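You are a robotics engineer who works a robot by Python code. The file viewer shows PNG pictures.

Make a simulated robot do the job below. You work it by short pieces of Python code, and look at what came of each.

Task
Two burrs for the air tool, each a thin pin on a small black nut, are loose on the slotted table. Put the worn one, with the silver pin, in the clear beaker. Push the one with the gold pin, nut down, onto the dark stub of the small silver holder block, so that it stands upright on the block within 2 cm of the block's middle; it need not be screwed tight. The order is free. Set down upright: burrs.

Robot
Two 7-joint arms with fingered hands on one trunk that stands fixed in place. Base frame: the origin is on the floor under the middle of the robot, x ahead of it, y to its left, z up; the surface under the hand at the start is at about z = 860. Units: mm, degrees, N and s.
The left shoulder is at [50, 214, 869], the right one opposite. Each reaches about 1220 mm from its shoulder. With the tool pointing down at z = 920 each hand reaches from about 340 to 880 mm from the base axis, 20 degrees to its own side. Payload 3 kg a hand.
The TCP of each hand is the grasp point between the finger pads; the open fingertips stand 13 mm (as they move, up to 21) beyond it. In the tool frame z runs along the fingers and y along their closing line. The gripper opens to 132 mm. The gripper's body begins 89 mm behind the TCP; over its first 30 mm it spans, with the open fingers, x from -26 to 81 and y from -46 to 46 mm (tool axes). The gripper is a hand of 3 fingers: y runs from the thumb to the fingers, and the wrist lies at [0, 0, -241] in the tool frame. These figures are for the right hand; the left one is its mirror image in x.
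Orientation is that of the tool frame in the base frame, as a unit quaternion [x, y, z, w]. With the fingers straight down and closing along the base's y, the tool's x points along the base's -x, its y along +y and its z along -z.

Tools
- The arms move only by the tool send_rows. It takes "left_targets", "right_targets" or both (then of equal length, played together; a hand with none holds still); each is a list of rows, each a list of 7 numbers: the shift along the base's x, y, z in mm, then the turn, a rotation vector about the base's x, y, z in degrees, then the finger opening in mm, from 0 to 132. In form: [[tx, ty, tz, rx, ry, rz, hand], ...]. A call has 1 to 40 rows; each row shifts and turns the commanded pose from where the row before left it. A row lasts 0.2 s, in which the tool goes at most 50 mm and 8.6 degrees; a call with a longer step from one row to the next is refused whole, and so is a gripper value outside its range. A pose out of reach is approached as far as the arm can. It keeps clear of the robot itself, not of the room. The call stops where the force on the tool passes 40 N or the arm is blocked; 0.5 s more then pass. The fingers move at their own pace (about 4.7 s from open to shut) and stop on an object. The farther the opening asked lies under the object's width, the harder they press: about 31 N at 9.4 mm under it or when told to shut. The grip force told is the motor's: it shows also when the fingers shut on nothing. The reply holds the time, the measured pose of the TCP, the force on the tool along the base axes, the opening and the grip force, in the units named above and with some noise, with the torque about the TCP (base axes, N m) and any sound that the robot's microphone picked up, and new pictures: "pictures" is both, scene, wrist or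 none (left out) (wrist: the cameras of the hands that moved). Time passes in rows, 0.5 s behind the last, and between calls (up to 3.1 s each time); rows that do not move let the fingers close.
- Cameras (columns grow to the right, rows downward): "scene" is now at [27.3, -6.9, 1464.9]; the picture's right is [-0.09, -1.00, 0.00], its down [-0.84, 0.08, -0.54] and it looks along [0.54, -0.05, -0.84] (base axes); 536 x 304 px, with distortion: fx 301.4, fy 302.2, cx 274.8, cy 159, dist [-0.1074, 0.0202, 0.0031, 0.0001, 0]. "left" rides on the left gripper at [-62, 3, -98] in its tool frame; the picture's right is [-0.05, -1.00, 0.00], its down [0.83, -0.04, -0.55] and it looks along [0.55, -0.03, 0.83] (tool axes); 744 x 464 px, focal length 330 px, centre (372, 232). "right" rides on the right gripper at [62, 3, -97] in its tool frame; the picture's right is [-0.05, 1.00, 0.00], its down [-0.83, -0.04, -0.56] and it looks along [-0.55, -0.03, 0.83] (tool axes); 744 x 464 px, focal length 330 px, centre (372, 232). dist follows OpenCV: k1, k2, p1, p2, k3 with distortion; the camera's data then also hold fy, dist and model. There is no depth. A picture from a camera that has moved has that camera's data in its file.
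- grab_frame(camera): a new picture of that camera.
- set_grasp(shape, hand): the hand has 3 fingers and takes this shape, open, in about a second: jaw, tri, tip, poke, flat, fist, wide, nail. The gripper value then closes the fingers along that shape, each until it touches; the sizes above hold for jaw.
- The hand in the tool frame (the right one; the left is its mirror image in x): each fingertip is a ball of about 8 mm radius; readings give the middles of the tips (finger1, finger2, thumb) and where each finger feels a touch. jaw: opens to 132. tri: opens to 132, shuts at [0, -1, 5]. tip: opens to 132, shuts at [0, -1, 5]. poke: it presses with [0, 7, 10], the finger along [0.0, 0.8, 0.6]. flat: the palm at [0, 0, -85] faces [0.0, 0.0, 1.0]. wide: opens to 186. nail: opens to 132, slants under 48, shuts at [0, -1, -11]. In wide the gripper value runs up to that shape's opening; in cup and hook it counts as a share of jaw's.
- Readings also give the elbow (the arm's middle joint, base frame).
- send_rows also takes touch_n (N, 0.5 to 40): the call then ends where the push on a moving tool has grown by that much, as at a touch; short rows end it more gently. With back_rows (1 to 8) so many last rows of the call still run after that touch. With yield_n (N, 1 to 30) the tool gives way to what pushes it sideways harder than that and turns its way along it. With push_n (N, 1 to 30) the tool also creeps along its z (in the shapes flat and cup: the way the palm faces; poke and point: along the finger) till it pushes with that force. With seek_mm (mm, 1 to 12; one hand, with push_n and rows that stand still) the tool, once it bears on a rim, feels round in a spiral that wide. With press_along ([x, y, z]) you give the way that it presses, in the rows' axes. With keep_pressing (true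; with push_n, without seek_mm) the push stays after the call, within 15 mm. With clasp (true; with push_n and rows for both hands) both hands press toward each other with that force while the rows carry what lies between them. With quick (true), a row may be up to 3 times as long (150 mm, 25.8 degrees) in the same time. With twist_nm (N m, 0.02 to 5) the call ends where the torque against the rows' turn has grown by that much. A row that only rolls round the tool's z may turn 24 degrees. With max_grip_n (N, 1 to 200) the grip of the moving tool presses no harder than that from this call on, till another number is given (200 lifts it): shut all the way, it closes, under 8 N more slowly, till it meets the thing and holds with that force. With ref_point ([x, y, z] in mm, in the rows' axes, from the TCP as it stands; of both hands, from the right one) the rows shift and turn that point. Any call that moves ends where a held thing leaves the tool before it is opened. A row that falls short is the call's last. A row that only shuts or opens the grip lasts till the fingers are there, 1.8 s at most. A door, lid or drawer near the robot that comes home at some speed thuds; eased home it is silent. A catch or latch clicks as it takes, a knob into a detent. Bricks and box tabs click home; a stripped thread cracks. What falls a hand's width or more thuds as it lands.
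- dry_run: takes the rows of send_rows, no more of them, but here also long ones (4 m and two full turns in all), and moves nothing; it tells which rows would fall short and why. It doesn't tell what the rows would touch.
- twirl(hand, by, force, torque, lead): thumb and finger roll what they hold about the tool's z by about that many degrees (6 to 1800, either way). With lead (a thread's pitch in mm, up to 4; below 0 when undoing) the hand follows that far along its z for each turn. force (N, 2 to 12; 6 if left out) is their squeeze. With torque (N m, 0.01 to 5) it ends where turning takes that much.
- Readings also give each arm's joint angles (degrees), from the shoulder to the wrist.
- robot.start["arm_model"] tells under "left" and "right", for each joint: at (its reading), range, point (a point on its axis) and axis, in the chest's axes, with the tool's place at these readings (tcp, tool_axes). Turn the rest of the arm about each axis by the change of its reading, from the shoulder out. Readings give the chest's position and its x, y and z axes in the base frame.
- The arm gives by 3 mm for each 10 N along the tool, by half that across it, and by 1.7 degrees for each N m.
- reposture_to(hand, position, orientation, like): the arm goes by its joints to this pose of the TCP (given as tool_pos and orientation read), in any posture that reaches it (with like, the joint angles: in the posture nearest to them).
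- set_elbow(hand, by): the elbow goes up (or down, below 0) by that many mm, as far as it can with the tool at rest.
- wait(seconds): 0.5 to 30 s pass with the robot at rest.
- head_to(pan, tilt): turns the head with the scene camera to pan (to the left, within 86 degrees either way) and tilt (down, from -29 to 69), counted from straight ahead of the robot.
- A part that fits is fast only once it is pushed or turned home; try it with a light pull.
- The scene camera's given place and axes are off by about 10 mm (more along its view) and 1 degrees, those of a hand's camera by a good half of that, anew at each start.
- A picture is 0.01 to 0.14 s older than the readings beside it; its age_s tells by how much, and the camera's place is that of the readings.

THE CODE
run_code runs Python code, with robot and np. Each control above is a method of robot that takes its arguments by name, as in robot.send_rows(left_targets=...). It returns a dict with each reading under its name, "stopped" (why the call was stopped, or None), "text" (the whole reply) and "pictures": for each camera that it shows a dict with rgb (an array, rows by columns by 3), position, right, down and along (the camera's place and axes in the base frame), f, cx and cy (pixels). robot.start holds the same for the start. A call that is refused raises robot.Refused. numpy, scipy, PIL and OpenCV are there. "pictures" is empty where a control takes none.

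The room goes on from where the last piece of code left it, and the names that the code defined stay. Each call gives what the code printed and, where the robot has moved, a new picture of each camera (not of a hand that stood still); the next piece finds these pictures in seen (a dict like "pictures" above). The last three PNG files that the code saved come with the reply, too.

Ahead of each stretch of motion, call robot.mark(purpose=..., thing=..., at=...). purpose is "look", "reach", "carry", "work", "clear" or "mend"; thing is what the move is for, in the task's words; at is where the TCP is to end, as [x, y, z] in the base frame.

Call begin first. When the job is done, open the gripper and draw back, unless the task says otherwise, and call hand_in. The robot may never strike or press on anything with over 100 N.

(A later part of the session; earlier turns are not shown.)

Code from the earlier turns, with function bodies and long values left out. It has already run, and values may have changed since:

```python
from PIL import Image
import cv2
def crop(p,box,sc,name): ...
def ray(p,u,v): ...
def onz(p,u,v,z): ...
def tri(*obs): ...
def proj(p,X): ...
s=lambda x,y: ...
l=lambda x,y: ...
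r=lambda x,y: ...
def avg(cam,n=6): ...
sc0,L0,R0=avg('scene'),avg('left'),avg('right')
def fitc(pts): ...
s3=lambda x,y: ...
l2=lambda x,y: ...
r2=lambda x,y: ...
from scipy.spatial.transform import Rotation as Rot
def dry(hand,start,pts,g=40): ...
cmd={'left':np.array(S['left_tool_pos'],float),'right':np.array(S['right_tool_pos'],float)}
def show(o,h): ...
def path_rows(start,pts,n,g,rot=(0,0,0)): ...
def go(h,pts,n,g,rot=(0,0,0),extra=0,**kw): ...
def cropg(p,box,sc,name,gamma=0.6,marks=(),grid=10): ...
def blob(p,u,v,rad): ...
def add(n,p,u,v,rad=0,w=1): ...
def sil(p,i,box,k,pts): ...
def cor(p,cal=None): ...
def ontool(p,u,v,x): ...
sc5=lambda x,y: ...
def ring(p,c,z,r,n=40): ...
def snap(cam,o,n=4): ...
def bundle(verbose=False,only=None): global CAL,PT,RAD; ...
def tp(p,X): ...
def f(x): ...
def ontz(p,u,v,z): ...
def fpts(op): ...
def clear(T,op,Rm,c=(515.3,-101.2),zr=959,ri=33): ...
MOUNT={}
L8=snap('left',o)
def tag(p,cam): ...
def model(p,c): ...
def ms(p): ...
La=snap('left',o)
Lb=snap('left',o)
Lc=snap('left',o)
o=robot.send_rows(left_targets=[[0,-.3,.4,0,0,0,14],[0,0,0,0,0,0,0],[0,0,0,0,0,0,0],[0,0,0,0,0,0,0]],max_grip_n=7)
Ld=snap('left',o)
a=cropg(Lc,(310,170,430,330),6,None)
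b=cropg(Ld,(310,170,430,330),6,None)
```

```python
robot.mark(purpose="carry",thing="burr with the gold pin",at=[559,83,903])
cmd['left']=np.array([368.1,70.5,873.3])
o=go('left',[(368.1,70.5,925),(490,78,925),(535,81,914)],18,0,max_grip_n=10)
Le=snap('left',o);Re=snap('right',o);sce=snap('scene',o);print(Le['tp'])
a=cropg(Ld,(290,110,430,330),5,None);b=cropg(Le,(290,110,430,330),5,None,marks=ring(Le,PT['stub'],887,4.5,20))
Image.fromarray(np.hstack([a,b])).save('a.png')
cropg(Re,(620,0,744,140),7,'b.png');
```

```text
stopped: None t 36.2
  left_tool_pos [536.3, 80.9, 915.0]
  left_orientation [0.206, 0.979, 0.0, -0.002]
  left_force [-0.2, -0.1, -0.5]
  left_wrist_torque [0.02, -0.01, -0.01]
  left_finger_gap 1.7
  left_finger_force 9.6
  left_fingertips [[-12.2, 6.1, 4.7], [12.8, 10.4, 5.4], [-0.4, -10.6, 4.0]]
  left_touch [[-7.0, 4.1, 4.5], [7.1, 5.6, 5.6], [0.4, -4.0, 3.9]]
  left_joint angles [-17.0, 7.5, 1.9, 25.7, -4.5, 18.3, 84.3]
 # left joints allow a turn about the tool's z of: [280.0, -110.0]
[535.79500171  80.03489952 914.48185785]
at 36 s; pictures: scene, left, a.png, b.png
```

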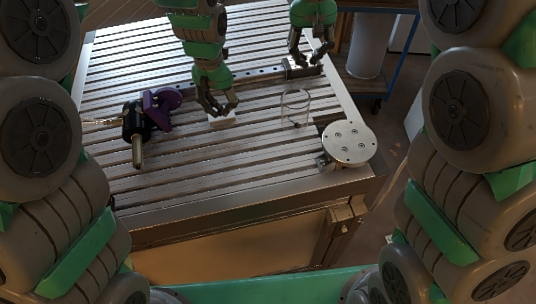

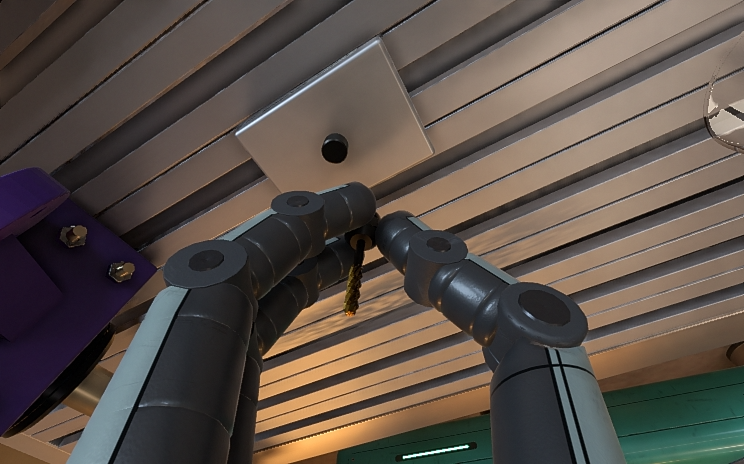

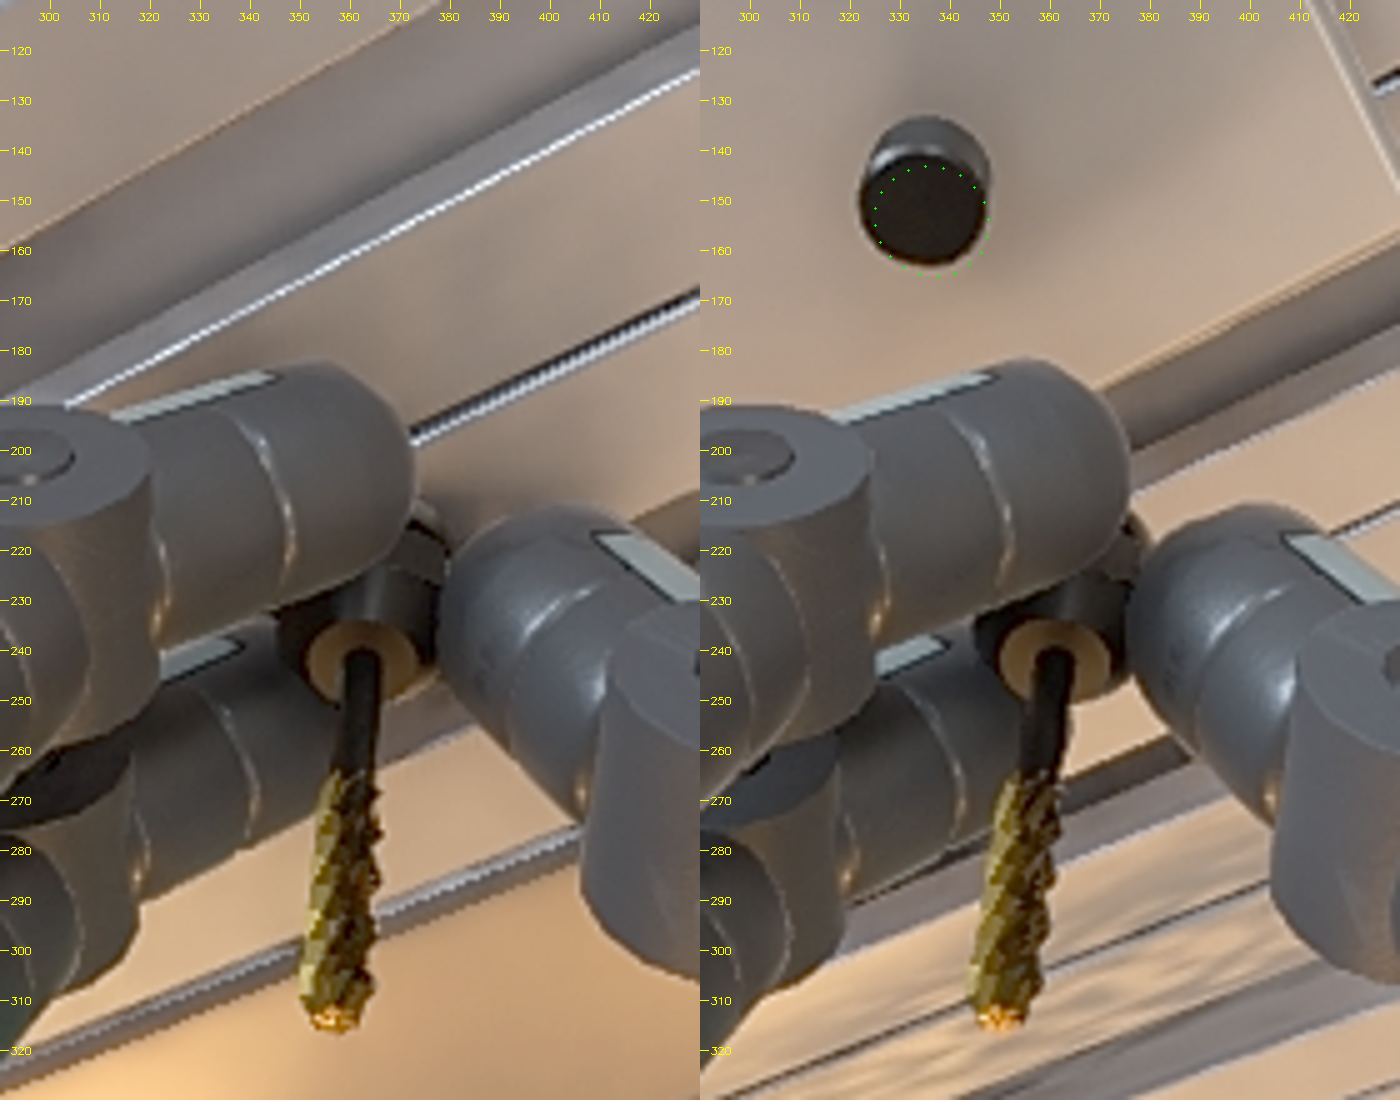

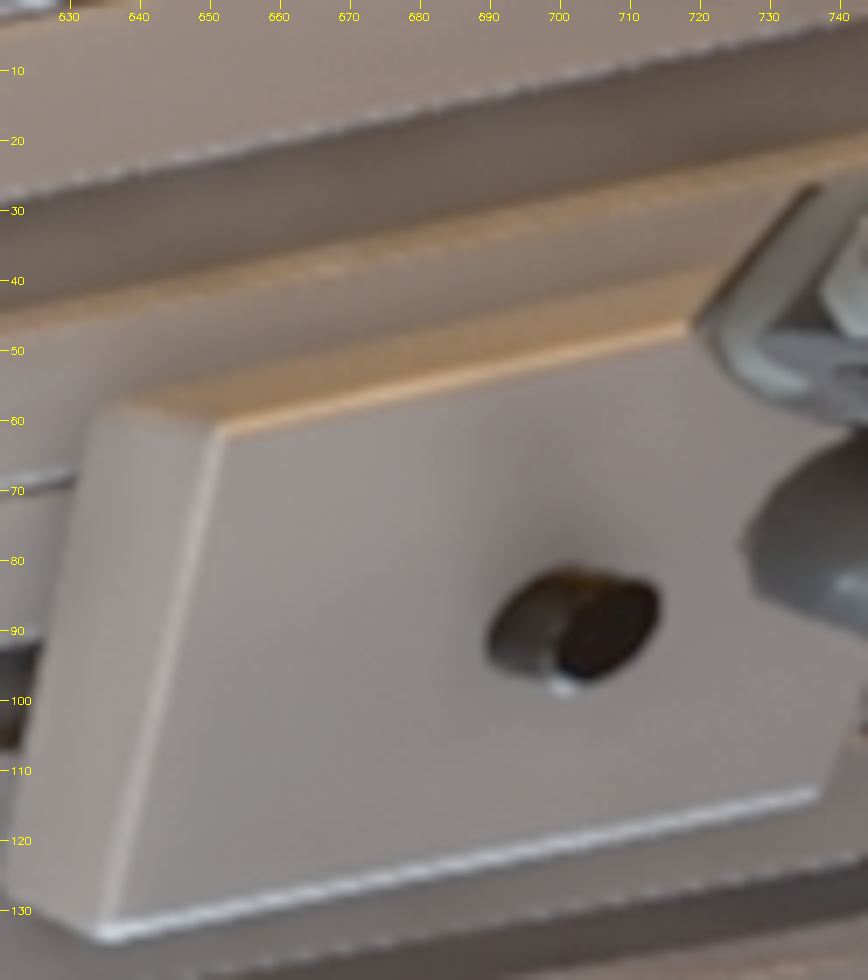

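```python
cs=tri((cor(Le),334.7,151.7),(cor(Re),707.2,90.1));print('stub top',cs)
print('corners',tri((cor(Le),379,38),(cor(Re),635,133.3)),tri((cor(Le),235,133),(cor(Re),737,113.2)),tri((cor(Le),433,155),(cor(Re),651.3,61.7)))
def burr_in_tool(p,nut,tipuv):
    n0=ontz(Lc,365.7,242.0,-1.2);t0=ontz(Lc,363.7,312.3,-33.5)
    n=ontz(p,*nut,-1.0);t=ontz(p,*tipuv,-33.3)
    ax=np.array([0,0,-32.3])+(t-t0)-(n-n0);ax/=np.linalg.norm(ax)
    return n-ax*14.5,ax,n0,t0
bb,ax,n0,t0=burr_in_tool(Le,(361.1,241.8),(350.3,313.3));print(bb,ax,n0,t0)
axw=Le['tR']@ax;fixL=np.degrees(np.cross(axw,[0,0,1]));print('fix',fixL)
for z in(886,887,888):print(z,onz(cor(Le),334.7,151.7,z))
print('base now',Le['tp']+Le['tR']@bb)
a=cropg(Lc,(335,220,390,325),9,None,gamma=.5);b=cropg(Le,(335,220,390,325),9,None,gamma=.5);c=cropg(Le,(308,95,363,200),9,None,gamma=.5)
Image.fromarray(np.hstack([a,b,c])).save('a.png')
```

```text
stub top (array([561.4,  85.9, 887.6]), [0.5, 0.5])
corners (array([590.8,  56.3, 878.7]), [0.4, 0.4]) (array([580.4, 122.3, 879.4]), [0.6, 0.6]) (array([543.1,  49.6, 878.5]), [0.1, 0.1])
[ 1.03067616  2.92064938 13.46695093] [ 0.02019629  0.06438484 -0.99772075] [ 1.1928414   2.20268156 -1.2       ] [  2.5455938    2.34354015 -33.5       ]
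fix [ 3.67516762 -0.52895967  0.        ]
886 [561.35170909  86.00348138 886.        ]
887 [561.64532063  85.76934594 887.        ]
888 [561.93893216  85.5352105  888.        ]
base now [536.00669666  83.16248981 901.02360322]
at 36 s; pictures: a.png
```

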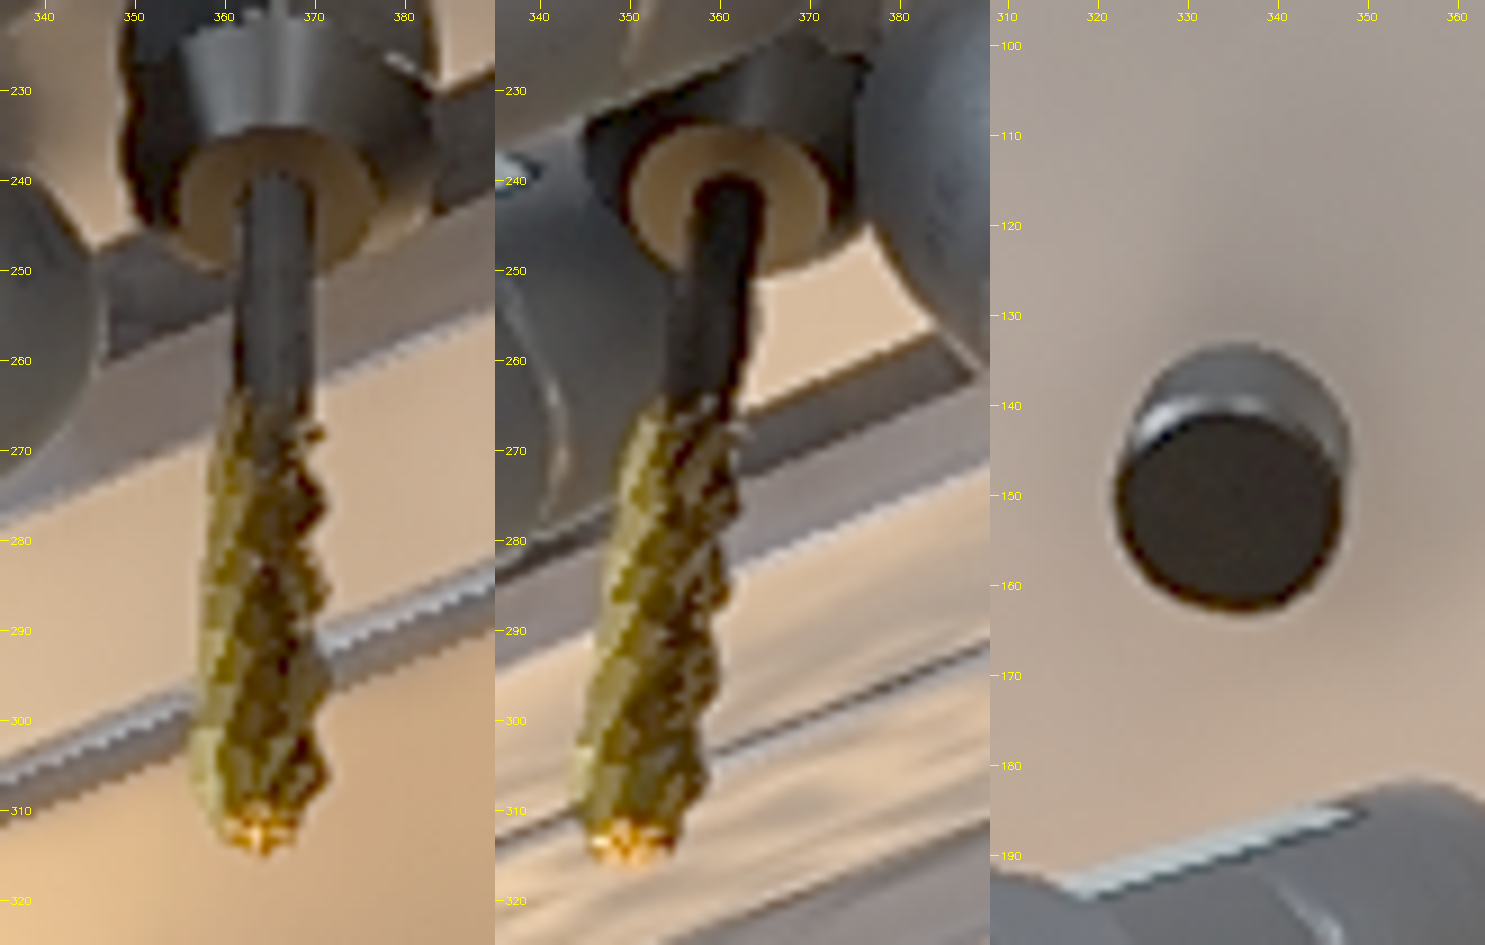

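```python
ST=onz(cor(Le),334.7,151.7,887)
Rn=Rot.from_rotvec(np.radians(fixL)).as_matrix()@Le['tR']
T=ST+[0,0,3]-Rn@bb;d=T-Le['tp'];print(T,d)
o=go('left',[cmd['left']+[d[0]*.8,d[1]*.8,d[2]*.45],cmd['left']+d],7,0,rot=fixL)
Lf=snap('left',o);Rf=snap('right',o);scf=snap('scene',o)
def rect(p,c,z,half=45,k=5):
    q=cor(p);g_=np.arange(-half,half,1/k);X,Y=np.meshgrid(g_+c[0],g_+c[1])
    D=np.stack([X,Y,np.full_like(X,z)],-1)-q['position'];w=D@q['along']
    u=q['cx']+q['f']*(D@q['right'])/w-.5;v=q['cy']+q['f']*(D@q['down'])/w-.5
    return cv2.remap(p['rgb'],u.astype(np.float32),v.astype(np.float32),cv2.INTER_CUBIC)
A=rect(Le,ST,879,k=7);B=rect(Lf,ST,879,k=7)
ov=np.dstack([A[...,0],B[...,0],B[...,0]])
Image.fromarray(np.hstack([A,B,ov])).save('a.png')
a=cropg(Le,(310,170,430,330),6,None,gamma=.5);b=cropg(Lf,(310,170,430,330),6,None,gamma=.5)
Image.fromarray(np.hstack([a,b])).save('b.png')
a=cropg(Rf,(664,50,744,130),8,None);b=cropg(scf,(200,90,240,130),16,None);Image.fromarray(np.hstack([a,b])).save('c.png')
print(Lf['tp'],Lf['tp']+Lf['tR']@bb)
```

```text
[561.31039958  81.78559101 903.22757642] [ 25.51539787   1.75069149 -11.25428143]
stopped: None t 38.1
  left_tool_pos [561.0, 82.5, 903.2]
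  left_orientation [0.208, 0.978, 0.033, -0.003]
  left_force [-0.2, -0.3, -0.2]
  left_wrist_torque [0.0, 0.0, -0.01]
  left_finger_gap 1.5
  left_finger_force 10.1
  left_fingertips [[-12.2, 6.1, 4.7], [12.4, 9.6, 5.2], [-0.4, -10.6, 4.0]]
  left_touch [[-6.0, 3.8, 4.7], [7.2, 6.0, 4.7], [-1.0, -3.3, 3.4]]
  left_joint angles [-16.7, 8.9, 0.0, 24.4, -4.4, 18.8, 85.2]
 # left joints allow a turn about the tool's z of: [280.0, -110.0]
[561.25451539  81.96808303 902.82829138] [561.63300589  85.92654815 889.59429908]
at 38 s; pictures: scene, left, a.png, b.png, c.png
```

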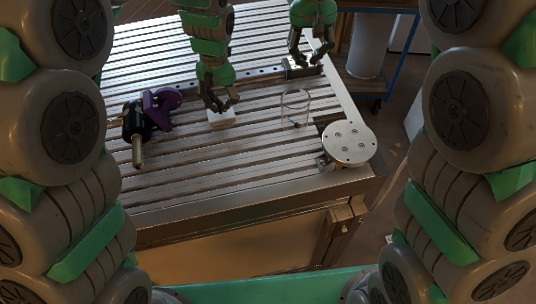

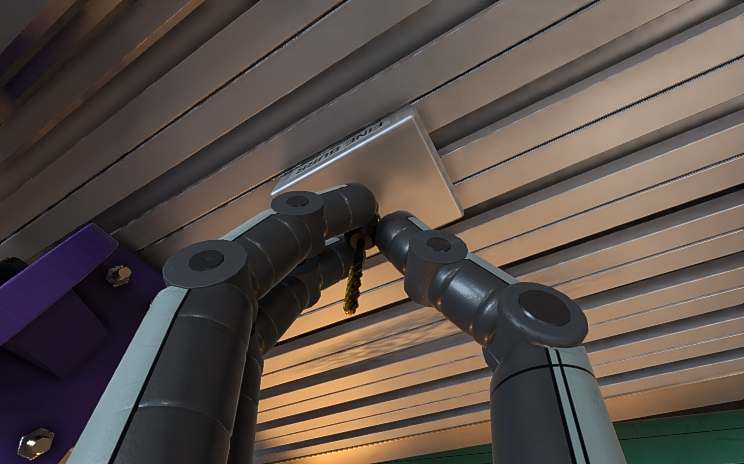

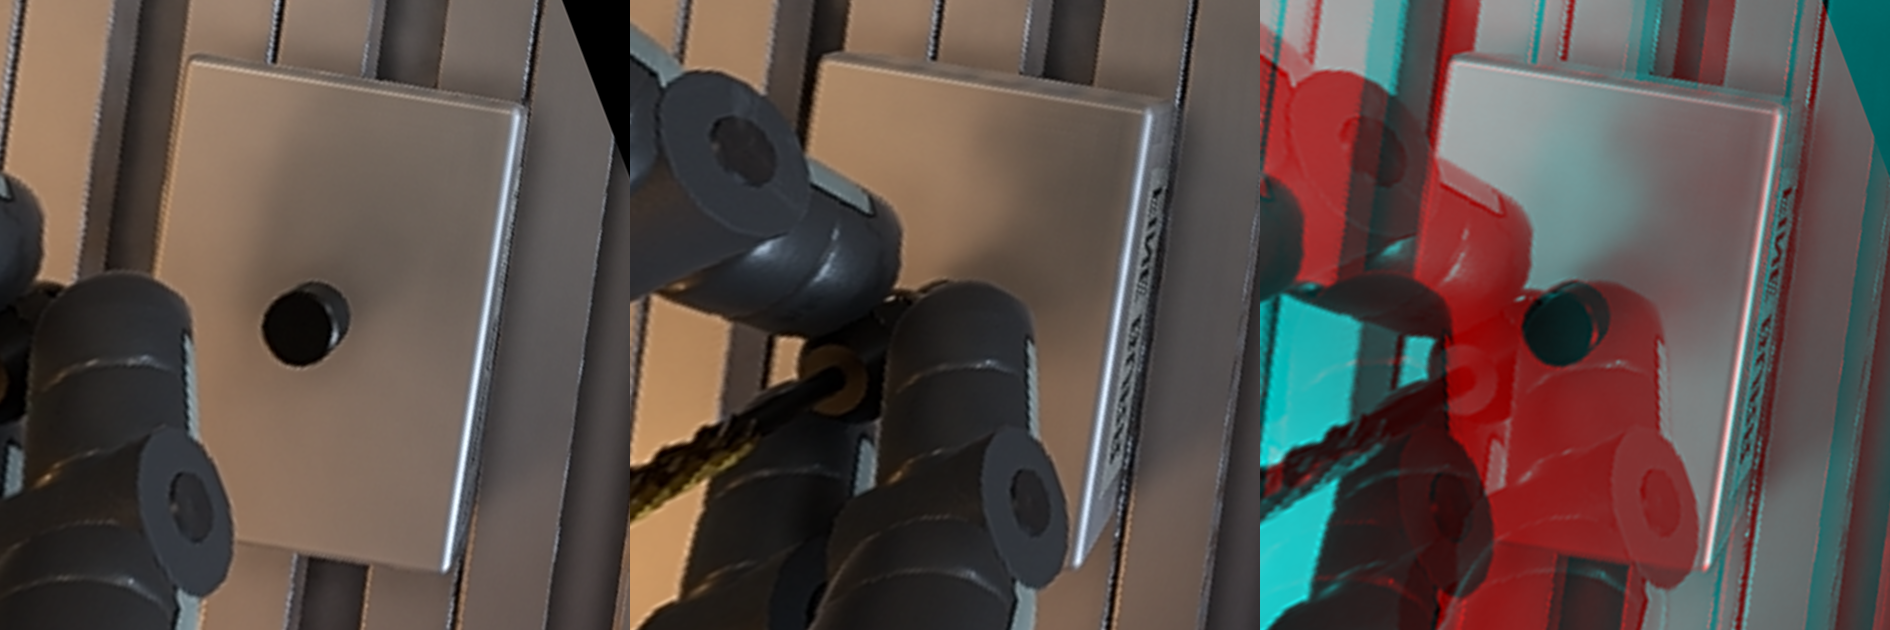

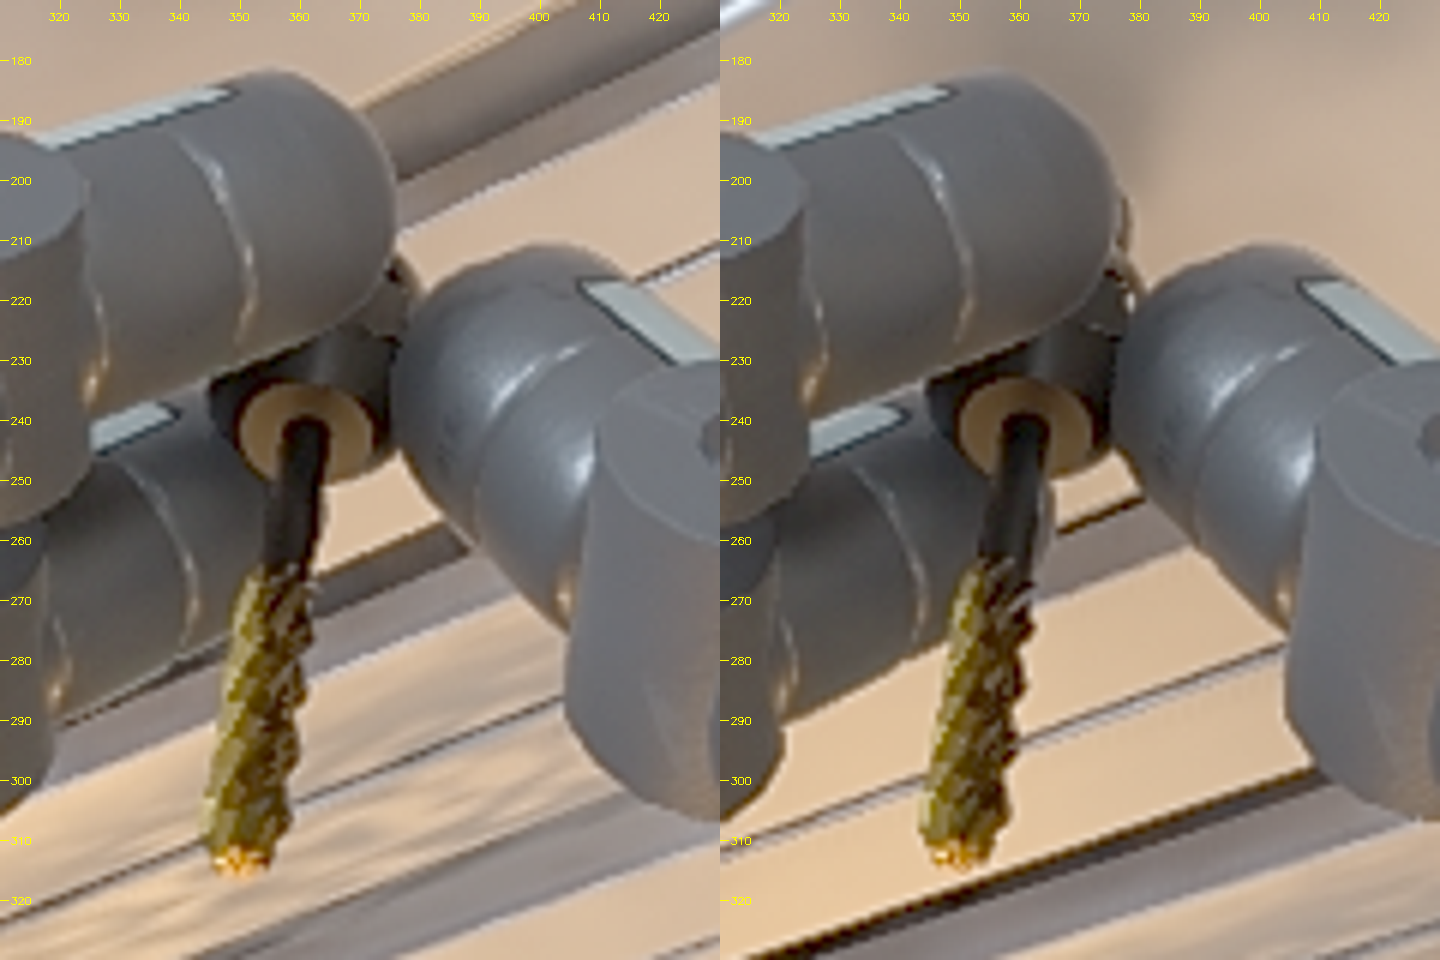

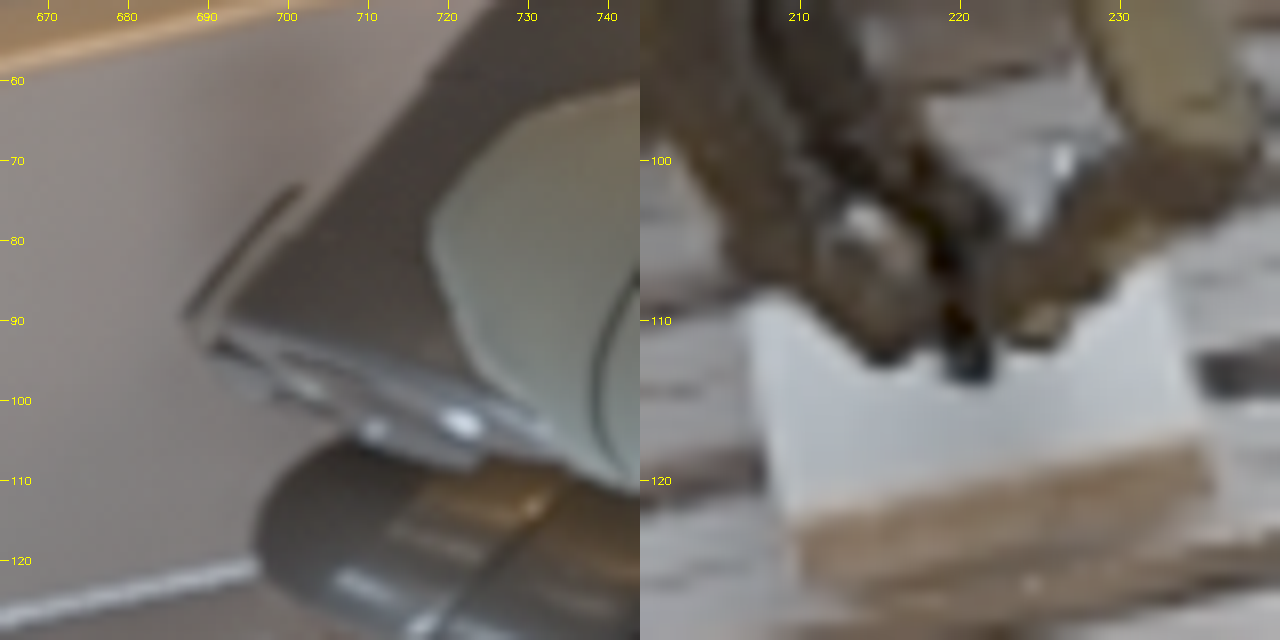

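```python
robot.mark(purpose="work",thing="burr with the gold pin, onto the stub of the holder block",at=[561.3,81.5,892])
o=robot.send_rows(left_targets=[[0.1,-.5,-1,0,0,0,0]]+[[0,0,-1,0,0,0,0]]*11,touch_n=2.5);show(o,'left')
Lg=snap('left',o);scg=snap('scene',o)
def chk(p,q):
    B=rect(p,ST,879,k=7);ov=np.dstack([A[...,0],B[...,0],B[...,0]])
    Image.fromarray(np.hstack([A,B,ov])).save('a.png')
    a=cropg(q,(310,170,430,330),6,None,gamma=.5);b=cropg(p,(310,170,430,330),6,None,gamma=.5)
    Image.fromarray(np.hstack([a,b])).save('b.png')
    print(p['tp'],p['tp']+p['tR']@bb)
chk(Lg,Lf)
```

```text
stopped: stopped in row 4 (left hand): the force on the tool changed by as much as was asked; the commanded pose now lies on the row's line, as far along as the tool got t 39.4
  left_tool_pos [559.4, 82.2, 901.6]
  left_orientation [0.207, 0.978, 0.033, -0.002]
  left_force [0.0, 0.9, 0.9]
  left_wrist_torque [-0.01, 0.04, -0.02]
  left_finger_gap 1.5
  left_finger_force 10.2
  left_fingertips [[-12.2, 6.1, 4.7], [12.4, 9.6, 5.2], [-0.4, -10.6, 4.0]]
  left_touch [[-6.6, 3.5, 5.2], [7.2, 6.2, 5.7], [-0.1, -4.0, 4.1]]
  left_joint angles [-16.7, 8.9, 0.0, 24.5, -4.4, 18.7, 85.2]
 # left joints allow a turn about the tool's z of: [280.0, -110.0]
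 # stopped in row 4 (left hand): the force on the tool changed by as much as was asked; the commanded pose now lies on the row's line, as far along as the tool got
[560.29447001  82.1767951  901.36585941] [560.65679821  86.13076669 888.13007155]
at 39 s; pictures: scene, a.png, b.png
```

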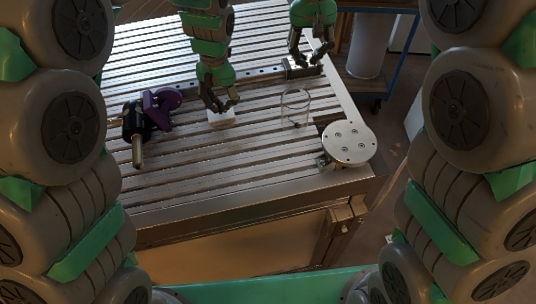

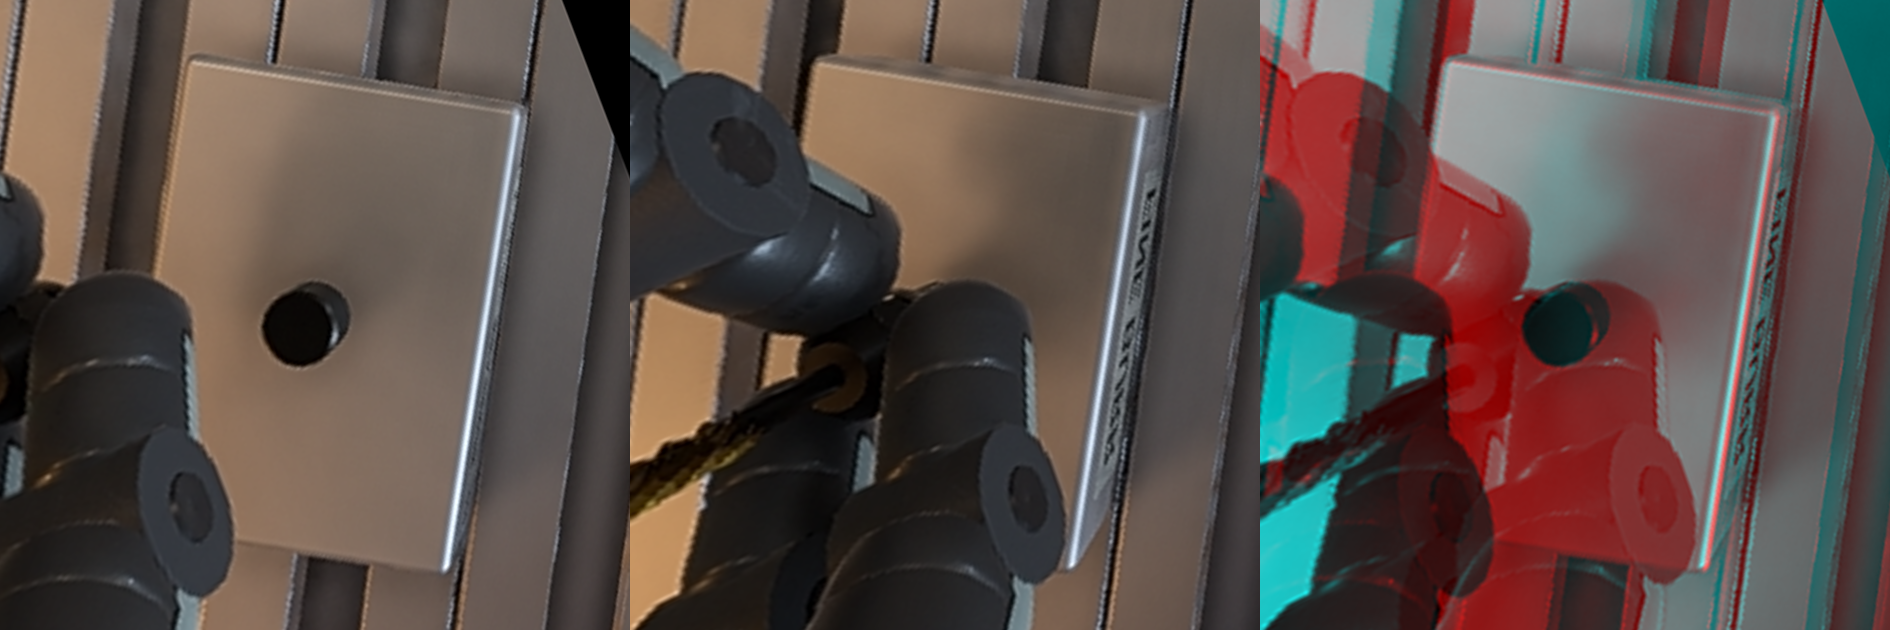

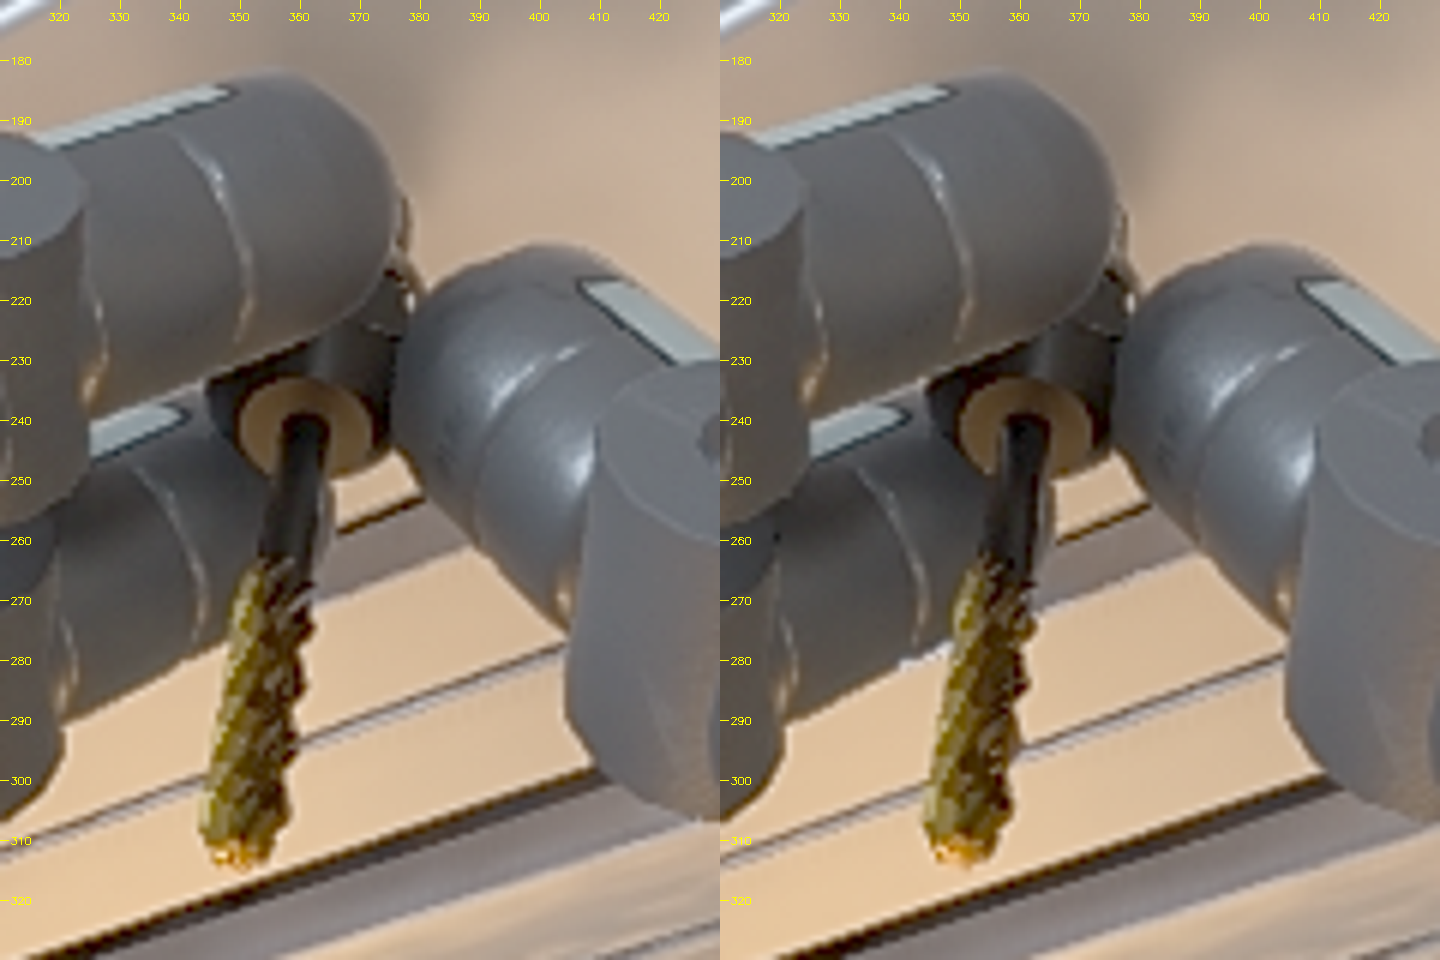

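```python
def rawc(p):
    q=dict(p);q.update(p['raw']);return q
def subedge(p,c,angs,r0,r1):
    g=cv2.GaussianBlur(p['rgb'].astype(np.float32).mean(2),(0,0),.5);out=[]
    for a in np.radians(angs):
        t=np.arange(r0,r1,.1);u=c[0]+t*np.cos(a);v=c[1]+t*np.sin(a)
        s_=cv2.remap(g,(u-.5).astype(np.float32)[None],(v-.5).astype(np.float32)[None],cv2.INTER_CUBIC)[0]
        i=np.argmax(np.gradient(s_));out.append((u[i],v[i]))
    return out
e_top=subedge(Le,(334.7,151.7),range(20,181,10),8,16);e_bot=subedge(Le,(336,144),range(250,351,10),8.5,16)
for z in(878,879,880):print('stub foot',z,fitc([onz(cor(rawc(Le)),*e,z) for e in e_bot])[:2])
for z in(887,888,889):print('stub top',z,fitc([onz(cor(rawc(Le)),*e,z) for e in e_top])[:2])
e_n=subedge(Lc,(366.5,222),range(235,306,10),11,19)
for z in(12.5,13.5,14.5):print('nut base in tool',z,fitc([ontz(Lc,*e,z) for e in e_n])[:2],ontz(Lc,*e_n[3],z))
for p in(Le,Lf,Lg):print(p['raw']['position'],p['raw']['position']-p['tR']@MOUNT['left'][0],p['o']['left_tool_pos'],p['raw']['position']+p['tR']@(bb-MOUNT['left'][0]))
A2=rect(rawc(Le),ST,879,k=7)
Image.fromarray(np.hstack([np.dstack([A2[...,0],B[...,0],B[...,0]]) for B in (rect(rawc(Lf),ST,879,k=7),rect(rawc(Lg),ST,879,k=7))])).save('a.png')
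```

```text
stub foot 878 (array([560.8,  85.4]), np.float64(5.2))
stub foot 879 (array([561. ,  85.2]), np.float64(5.2))
stub foot 880 (array([561.3,  84.9]), np.float64(5.2))
stub top 887 (array([561.4,  84.8]), np.float64(5.0))
stub top 888 (array([561.7,  84.6]), np.float64(4.9))
stub top 889 (array([562. ,  84.3]), np.float64(4.9))
nut base in tool 12.5 (array([-4.2,  2.6]), np.float64(2.7)) [-6.75085262  2.96655378 12.5       ]
nut base in tool 13.5 (array([-3.6,  2.6]), np.float64(2.8)) [-6.20981756  2.95858501 13.5       ]
nut base in tool 14.5 (array([-3.1,  2.6]), np.float64(2.8)) [-5.6687825   2.95061623 14.5       ]
[ 593.4   57.6 1012.4] [535.29000343  79.16979903 913.96371569] [536.3, 80.9, 915.0] [535.50169837  82.29738933 900.50546107]
[ 618.4   53.5 1000. ] [561.50903077  81.43616605 902.45658276] [561.0, 82.5, 903.2] [561.88752127  85.39463118 889.22259046]
[618.2  54.2 998.6] [561.18894002  82.1535902  901.13171882] [559.4, 82.2, 901.6] [561.55126822  86.10756179 887.89593096]
at 39 s; pictures: a.png
```

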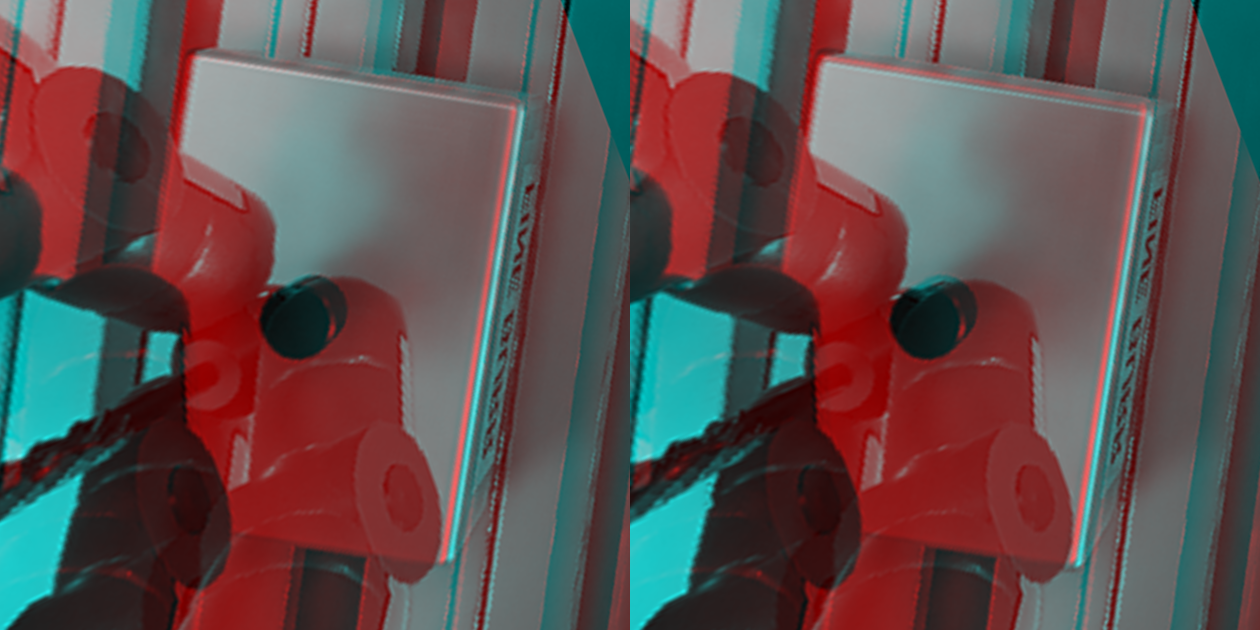

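```python
bb=bb+[-.9,0,0]
o=robot.send_rows(left_targets=[[0,0,0,0,0,0,0]]*3,push_n=5,seek_mm=2,press_along=[0,0,-1]);show(o,'left')
Lh=snap('left',o);sch=snap('scene',o)
chk(Lh,Lg)
a=cropg(scg,(200,90,240,130),16,None);b=cropg(sch,(200,90,240,130),16,None);Image.fromarray(np.hstack([a,b])).save('c.png')
```

```text
stopped: None t 56.4
  left_tool_pos [559.1, 82.2, 902.0]
  left_orientation [0.207, 0.978, 0.033, -0.002]
  left_force [-0.6, 0.6, -1.6]
  left_mean force [-0.24, 0.13, 2.38]
  left_wrist_torque [-0.03, -0.01, 0.0]
  left_finger_gap 2.8
  left_finger_force 10.0
  left_fingertips [[-11.3, 6.9, 4.8], [12.3, 8.9, 4.1], [-0.4, -10.6, 4.0]]
  left_touch [[-5.5, 5.0, 4.8], [7.4, 5.1, 5.0], [0.1, -3.7, 4.7]]
  left_joint angles [-16.2, 8.9, -0.6, 24.5, -3.2, 18.6, 84.5]
 # left joints allow a turn about the tool's z of: [280.0, -110.0]
 # the left tool went since the first touch: [-0.6, 0.8, 0.1]
[559.7650271   82.82611404 901.48881727] [560.96837248  86.43448554 888.24352938]
at 56 s; pictures: scene, a.png, b.png, c.png
```

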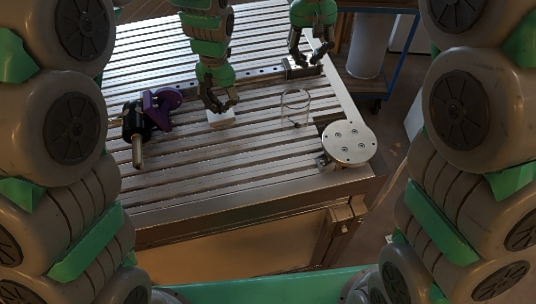

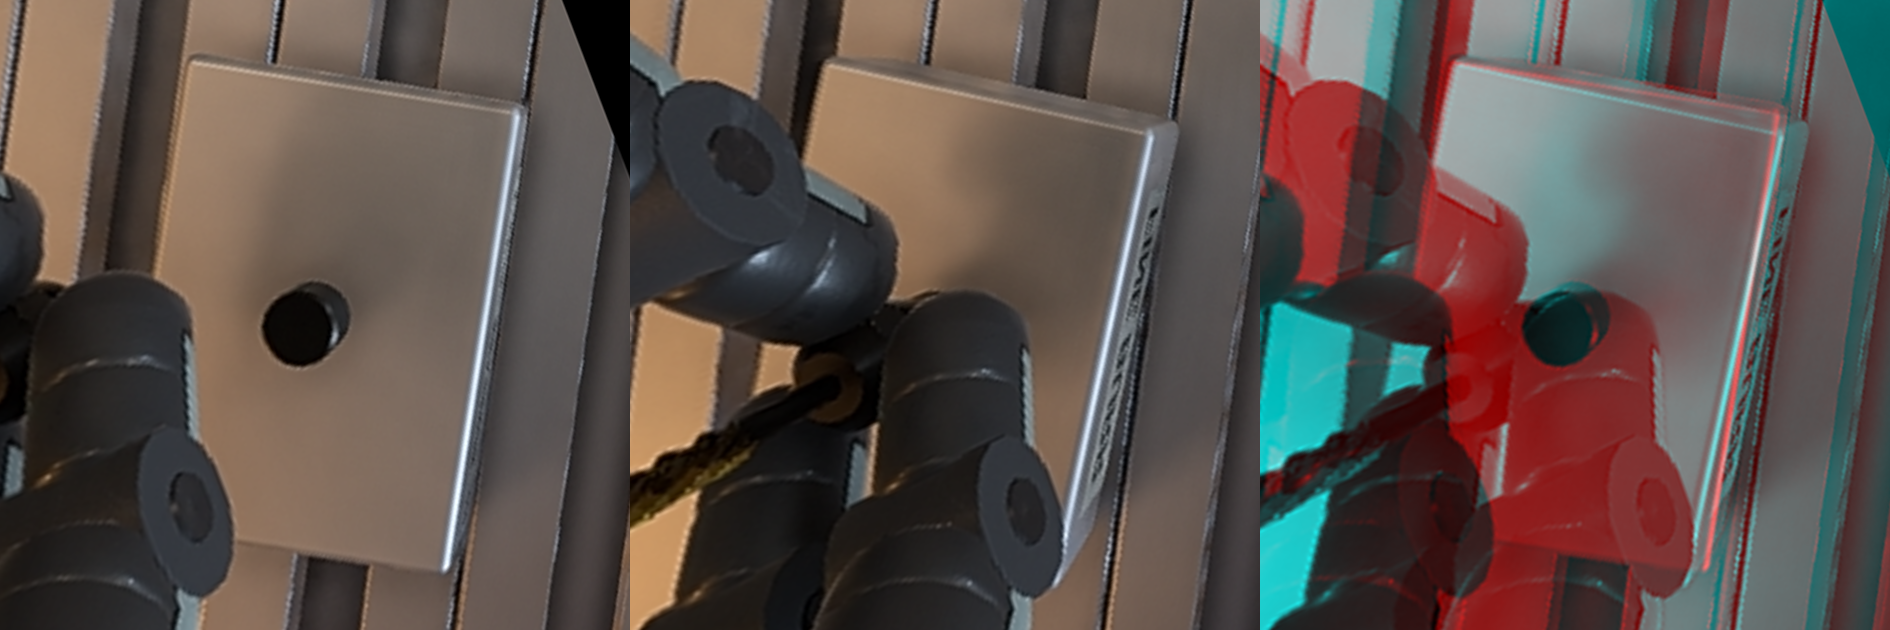

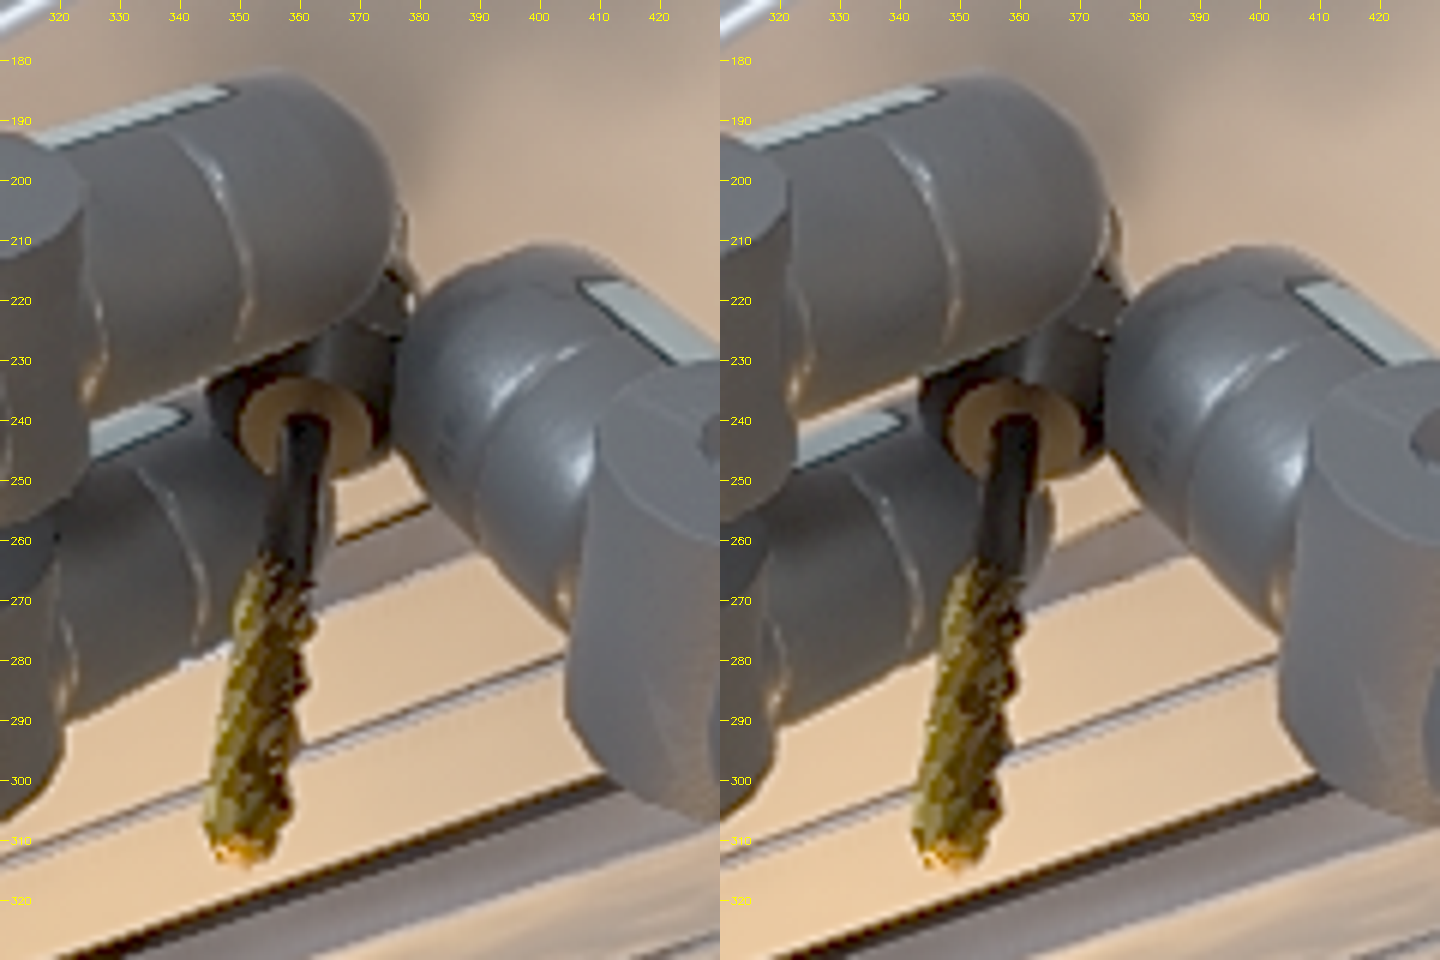

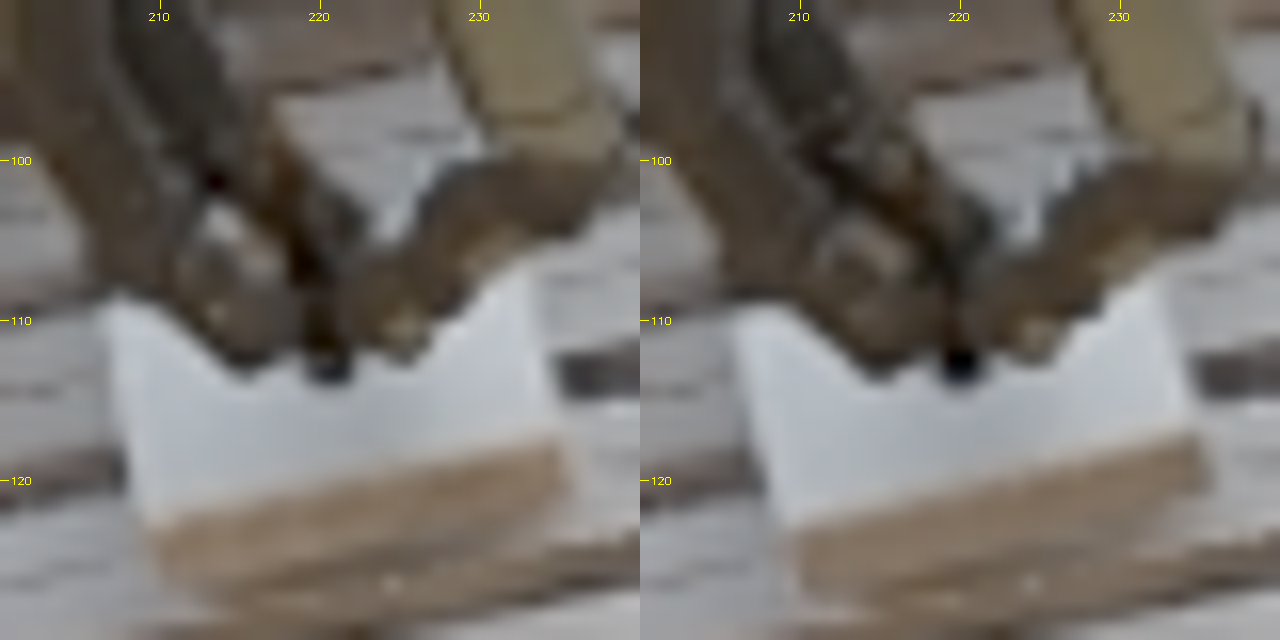

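```python
def rect2(p,c,z,ang,hx,hy,k):
    q=cor(p);X,Y=np.meshgrid(np.arange(-hx,hx,1/k),np.arange(-hy,hy,1/k));a=np.radians(ang)
    D=np.stack([c[0]+X*np.cos(a)-Y*np.sin(a),c[1]+X*np.sin(a)+Y*np.cos(a),np.full_like(X,z)],-1)-q['position'];w=D@q['along']
    u=q['cx']+q['f']*(D@q['right'])/w-.5;v=q['cy']+q['f']*(D@q['down'])/w-.5
    return cv2.remap(p['rgb'],u.astype(np.float32),v.astype(np.float32),cv2.INTER_CUBIC)
from scipy.signal import find_peaks
from scipy.ndimage import gaussian_filter1d as gf
ims=[]
for n,p,c in(('La',La,(400,10)),('Lb',Lb,(400,20)),('Lc',Lc,(400,20)),('Le',Le,(580,10)),('Lg',Lg,(600,10)),('Lh',Lh,(600,10))):
    im=rect2(p,c,860,8.0,85,8,10);ims.append(im);pr=im.mean((0,2));d=gf(pr,12)-gf(pr,2)
    pk,_=find_peaks(d,height=18,distance=30);print(n,p['tp'].round(1),pk/10-85)
Image.fromarray(np.vstack(ims)).save('a.png')
a=cropg(Lc,(340,195,395,260),10,None,gamma=.5);b=cropg(Lf,(340,195,395,260),10,None,gamma=.5);c=cropg(Lh,(340,195,395,260),10,None,gamma=.5)
Image.fromarray(np.hstack([a,b,c])).save('b.png')
a=cropg(L0,(250,70,285,100),16,None,gamma=.5);b=cropg(sch,(282,112,312,142),16,None,gamma=.5);c=cropg(L8,(585,0,615,30),16,None,gamma=.5)
Image.fromarray(np.hstack([a,b,c])).save('c.png')
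```

```text
La [367.3  74.7 938.2] [-60.2 -56.9 -41.6 -30.6 -15.2   0.1]
Lb [367.6  70.5 880.7] [-58.2 -43.1 -37.9 -32.  -16.6   1.   25.2]
Lc [368.6  71.5 873.3] [-42.3 -36.8 -31.3 -16.    1.6  25.3]
Le [535.8  80.  914.5] [-82.2 -66.5 -47.1 -24.7  -7.5]
Lg [560.3  82.2 901.4] [-65.5 -60.4 -44.9 -26.3 -18.5  -3.3]
Lh [559.8  82.8 901.5] [-65.5 -60.4 -44.9 -26.2 -18.5  -3.2]
at 56 s; pictures: a.png, b.png, c.png
```

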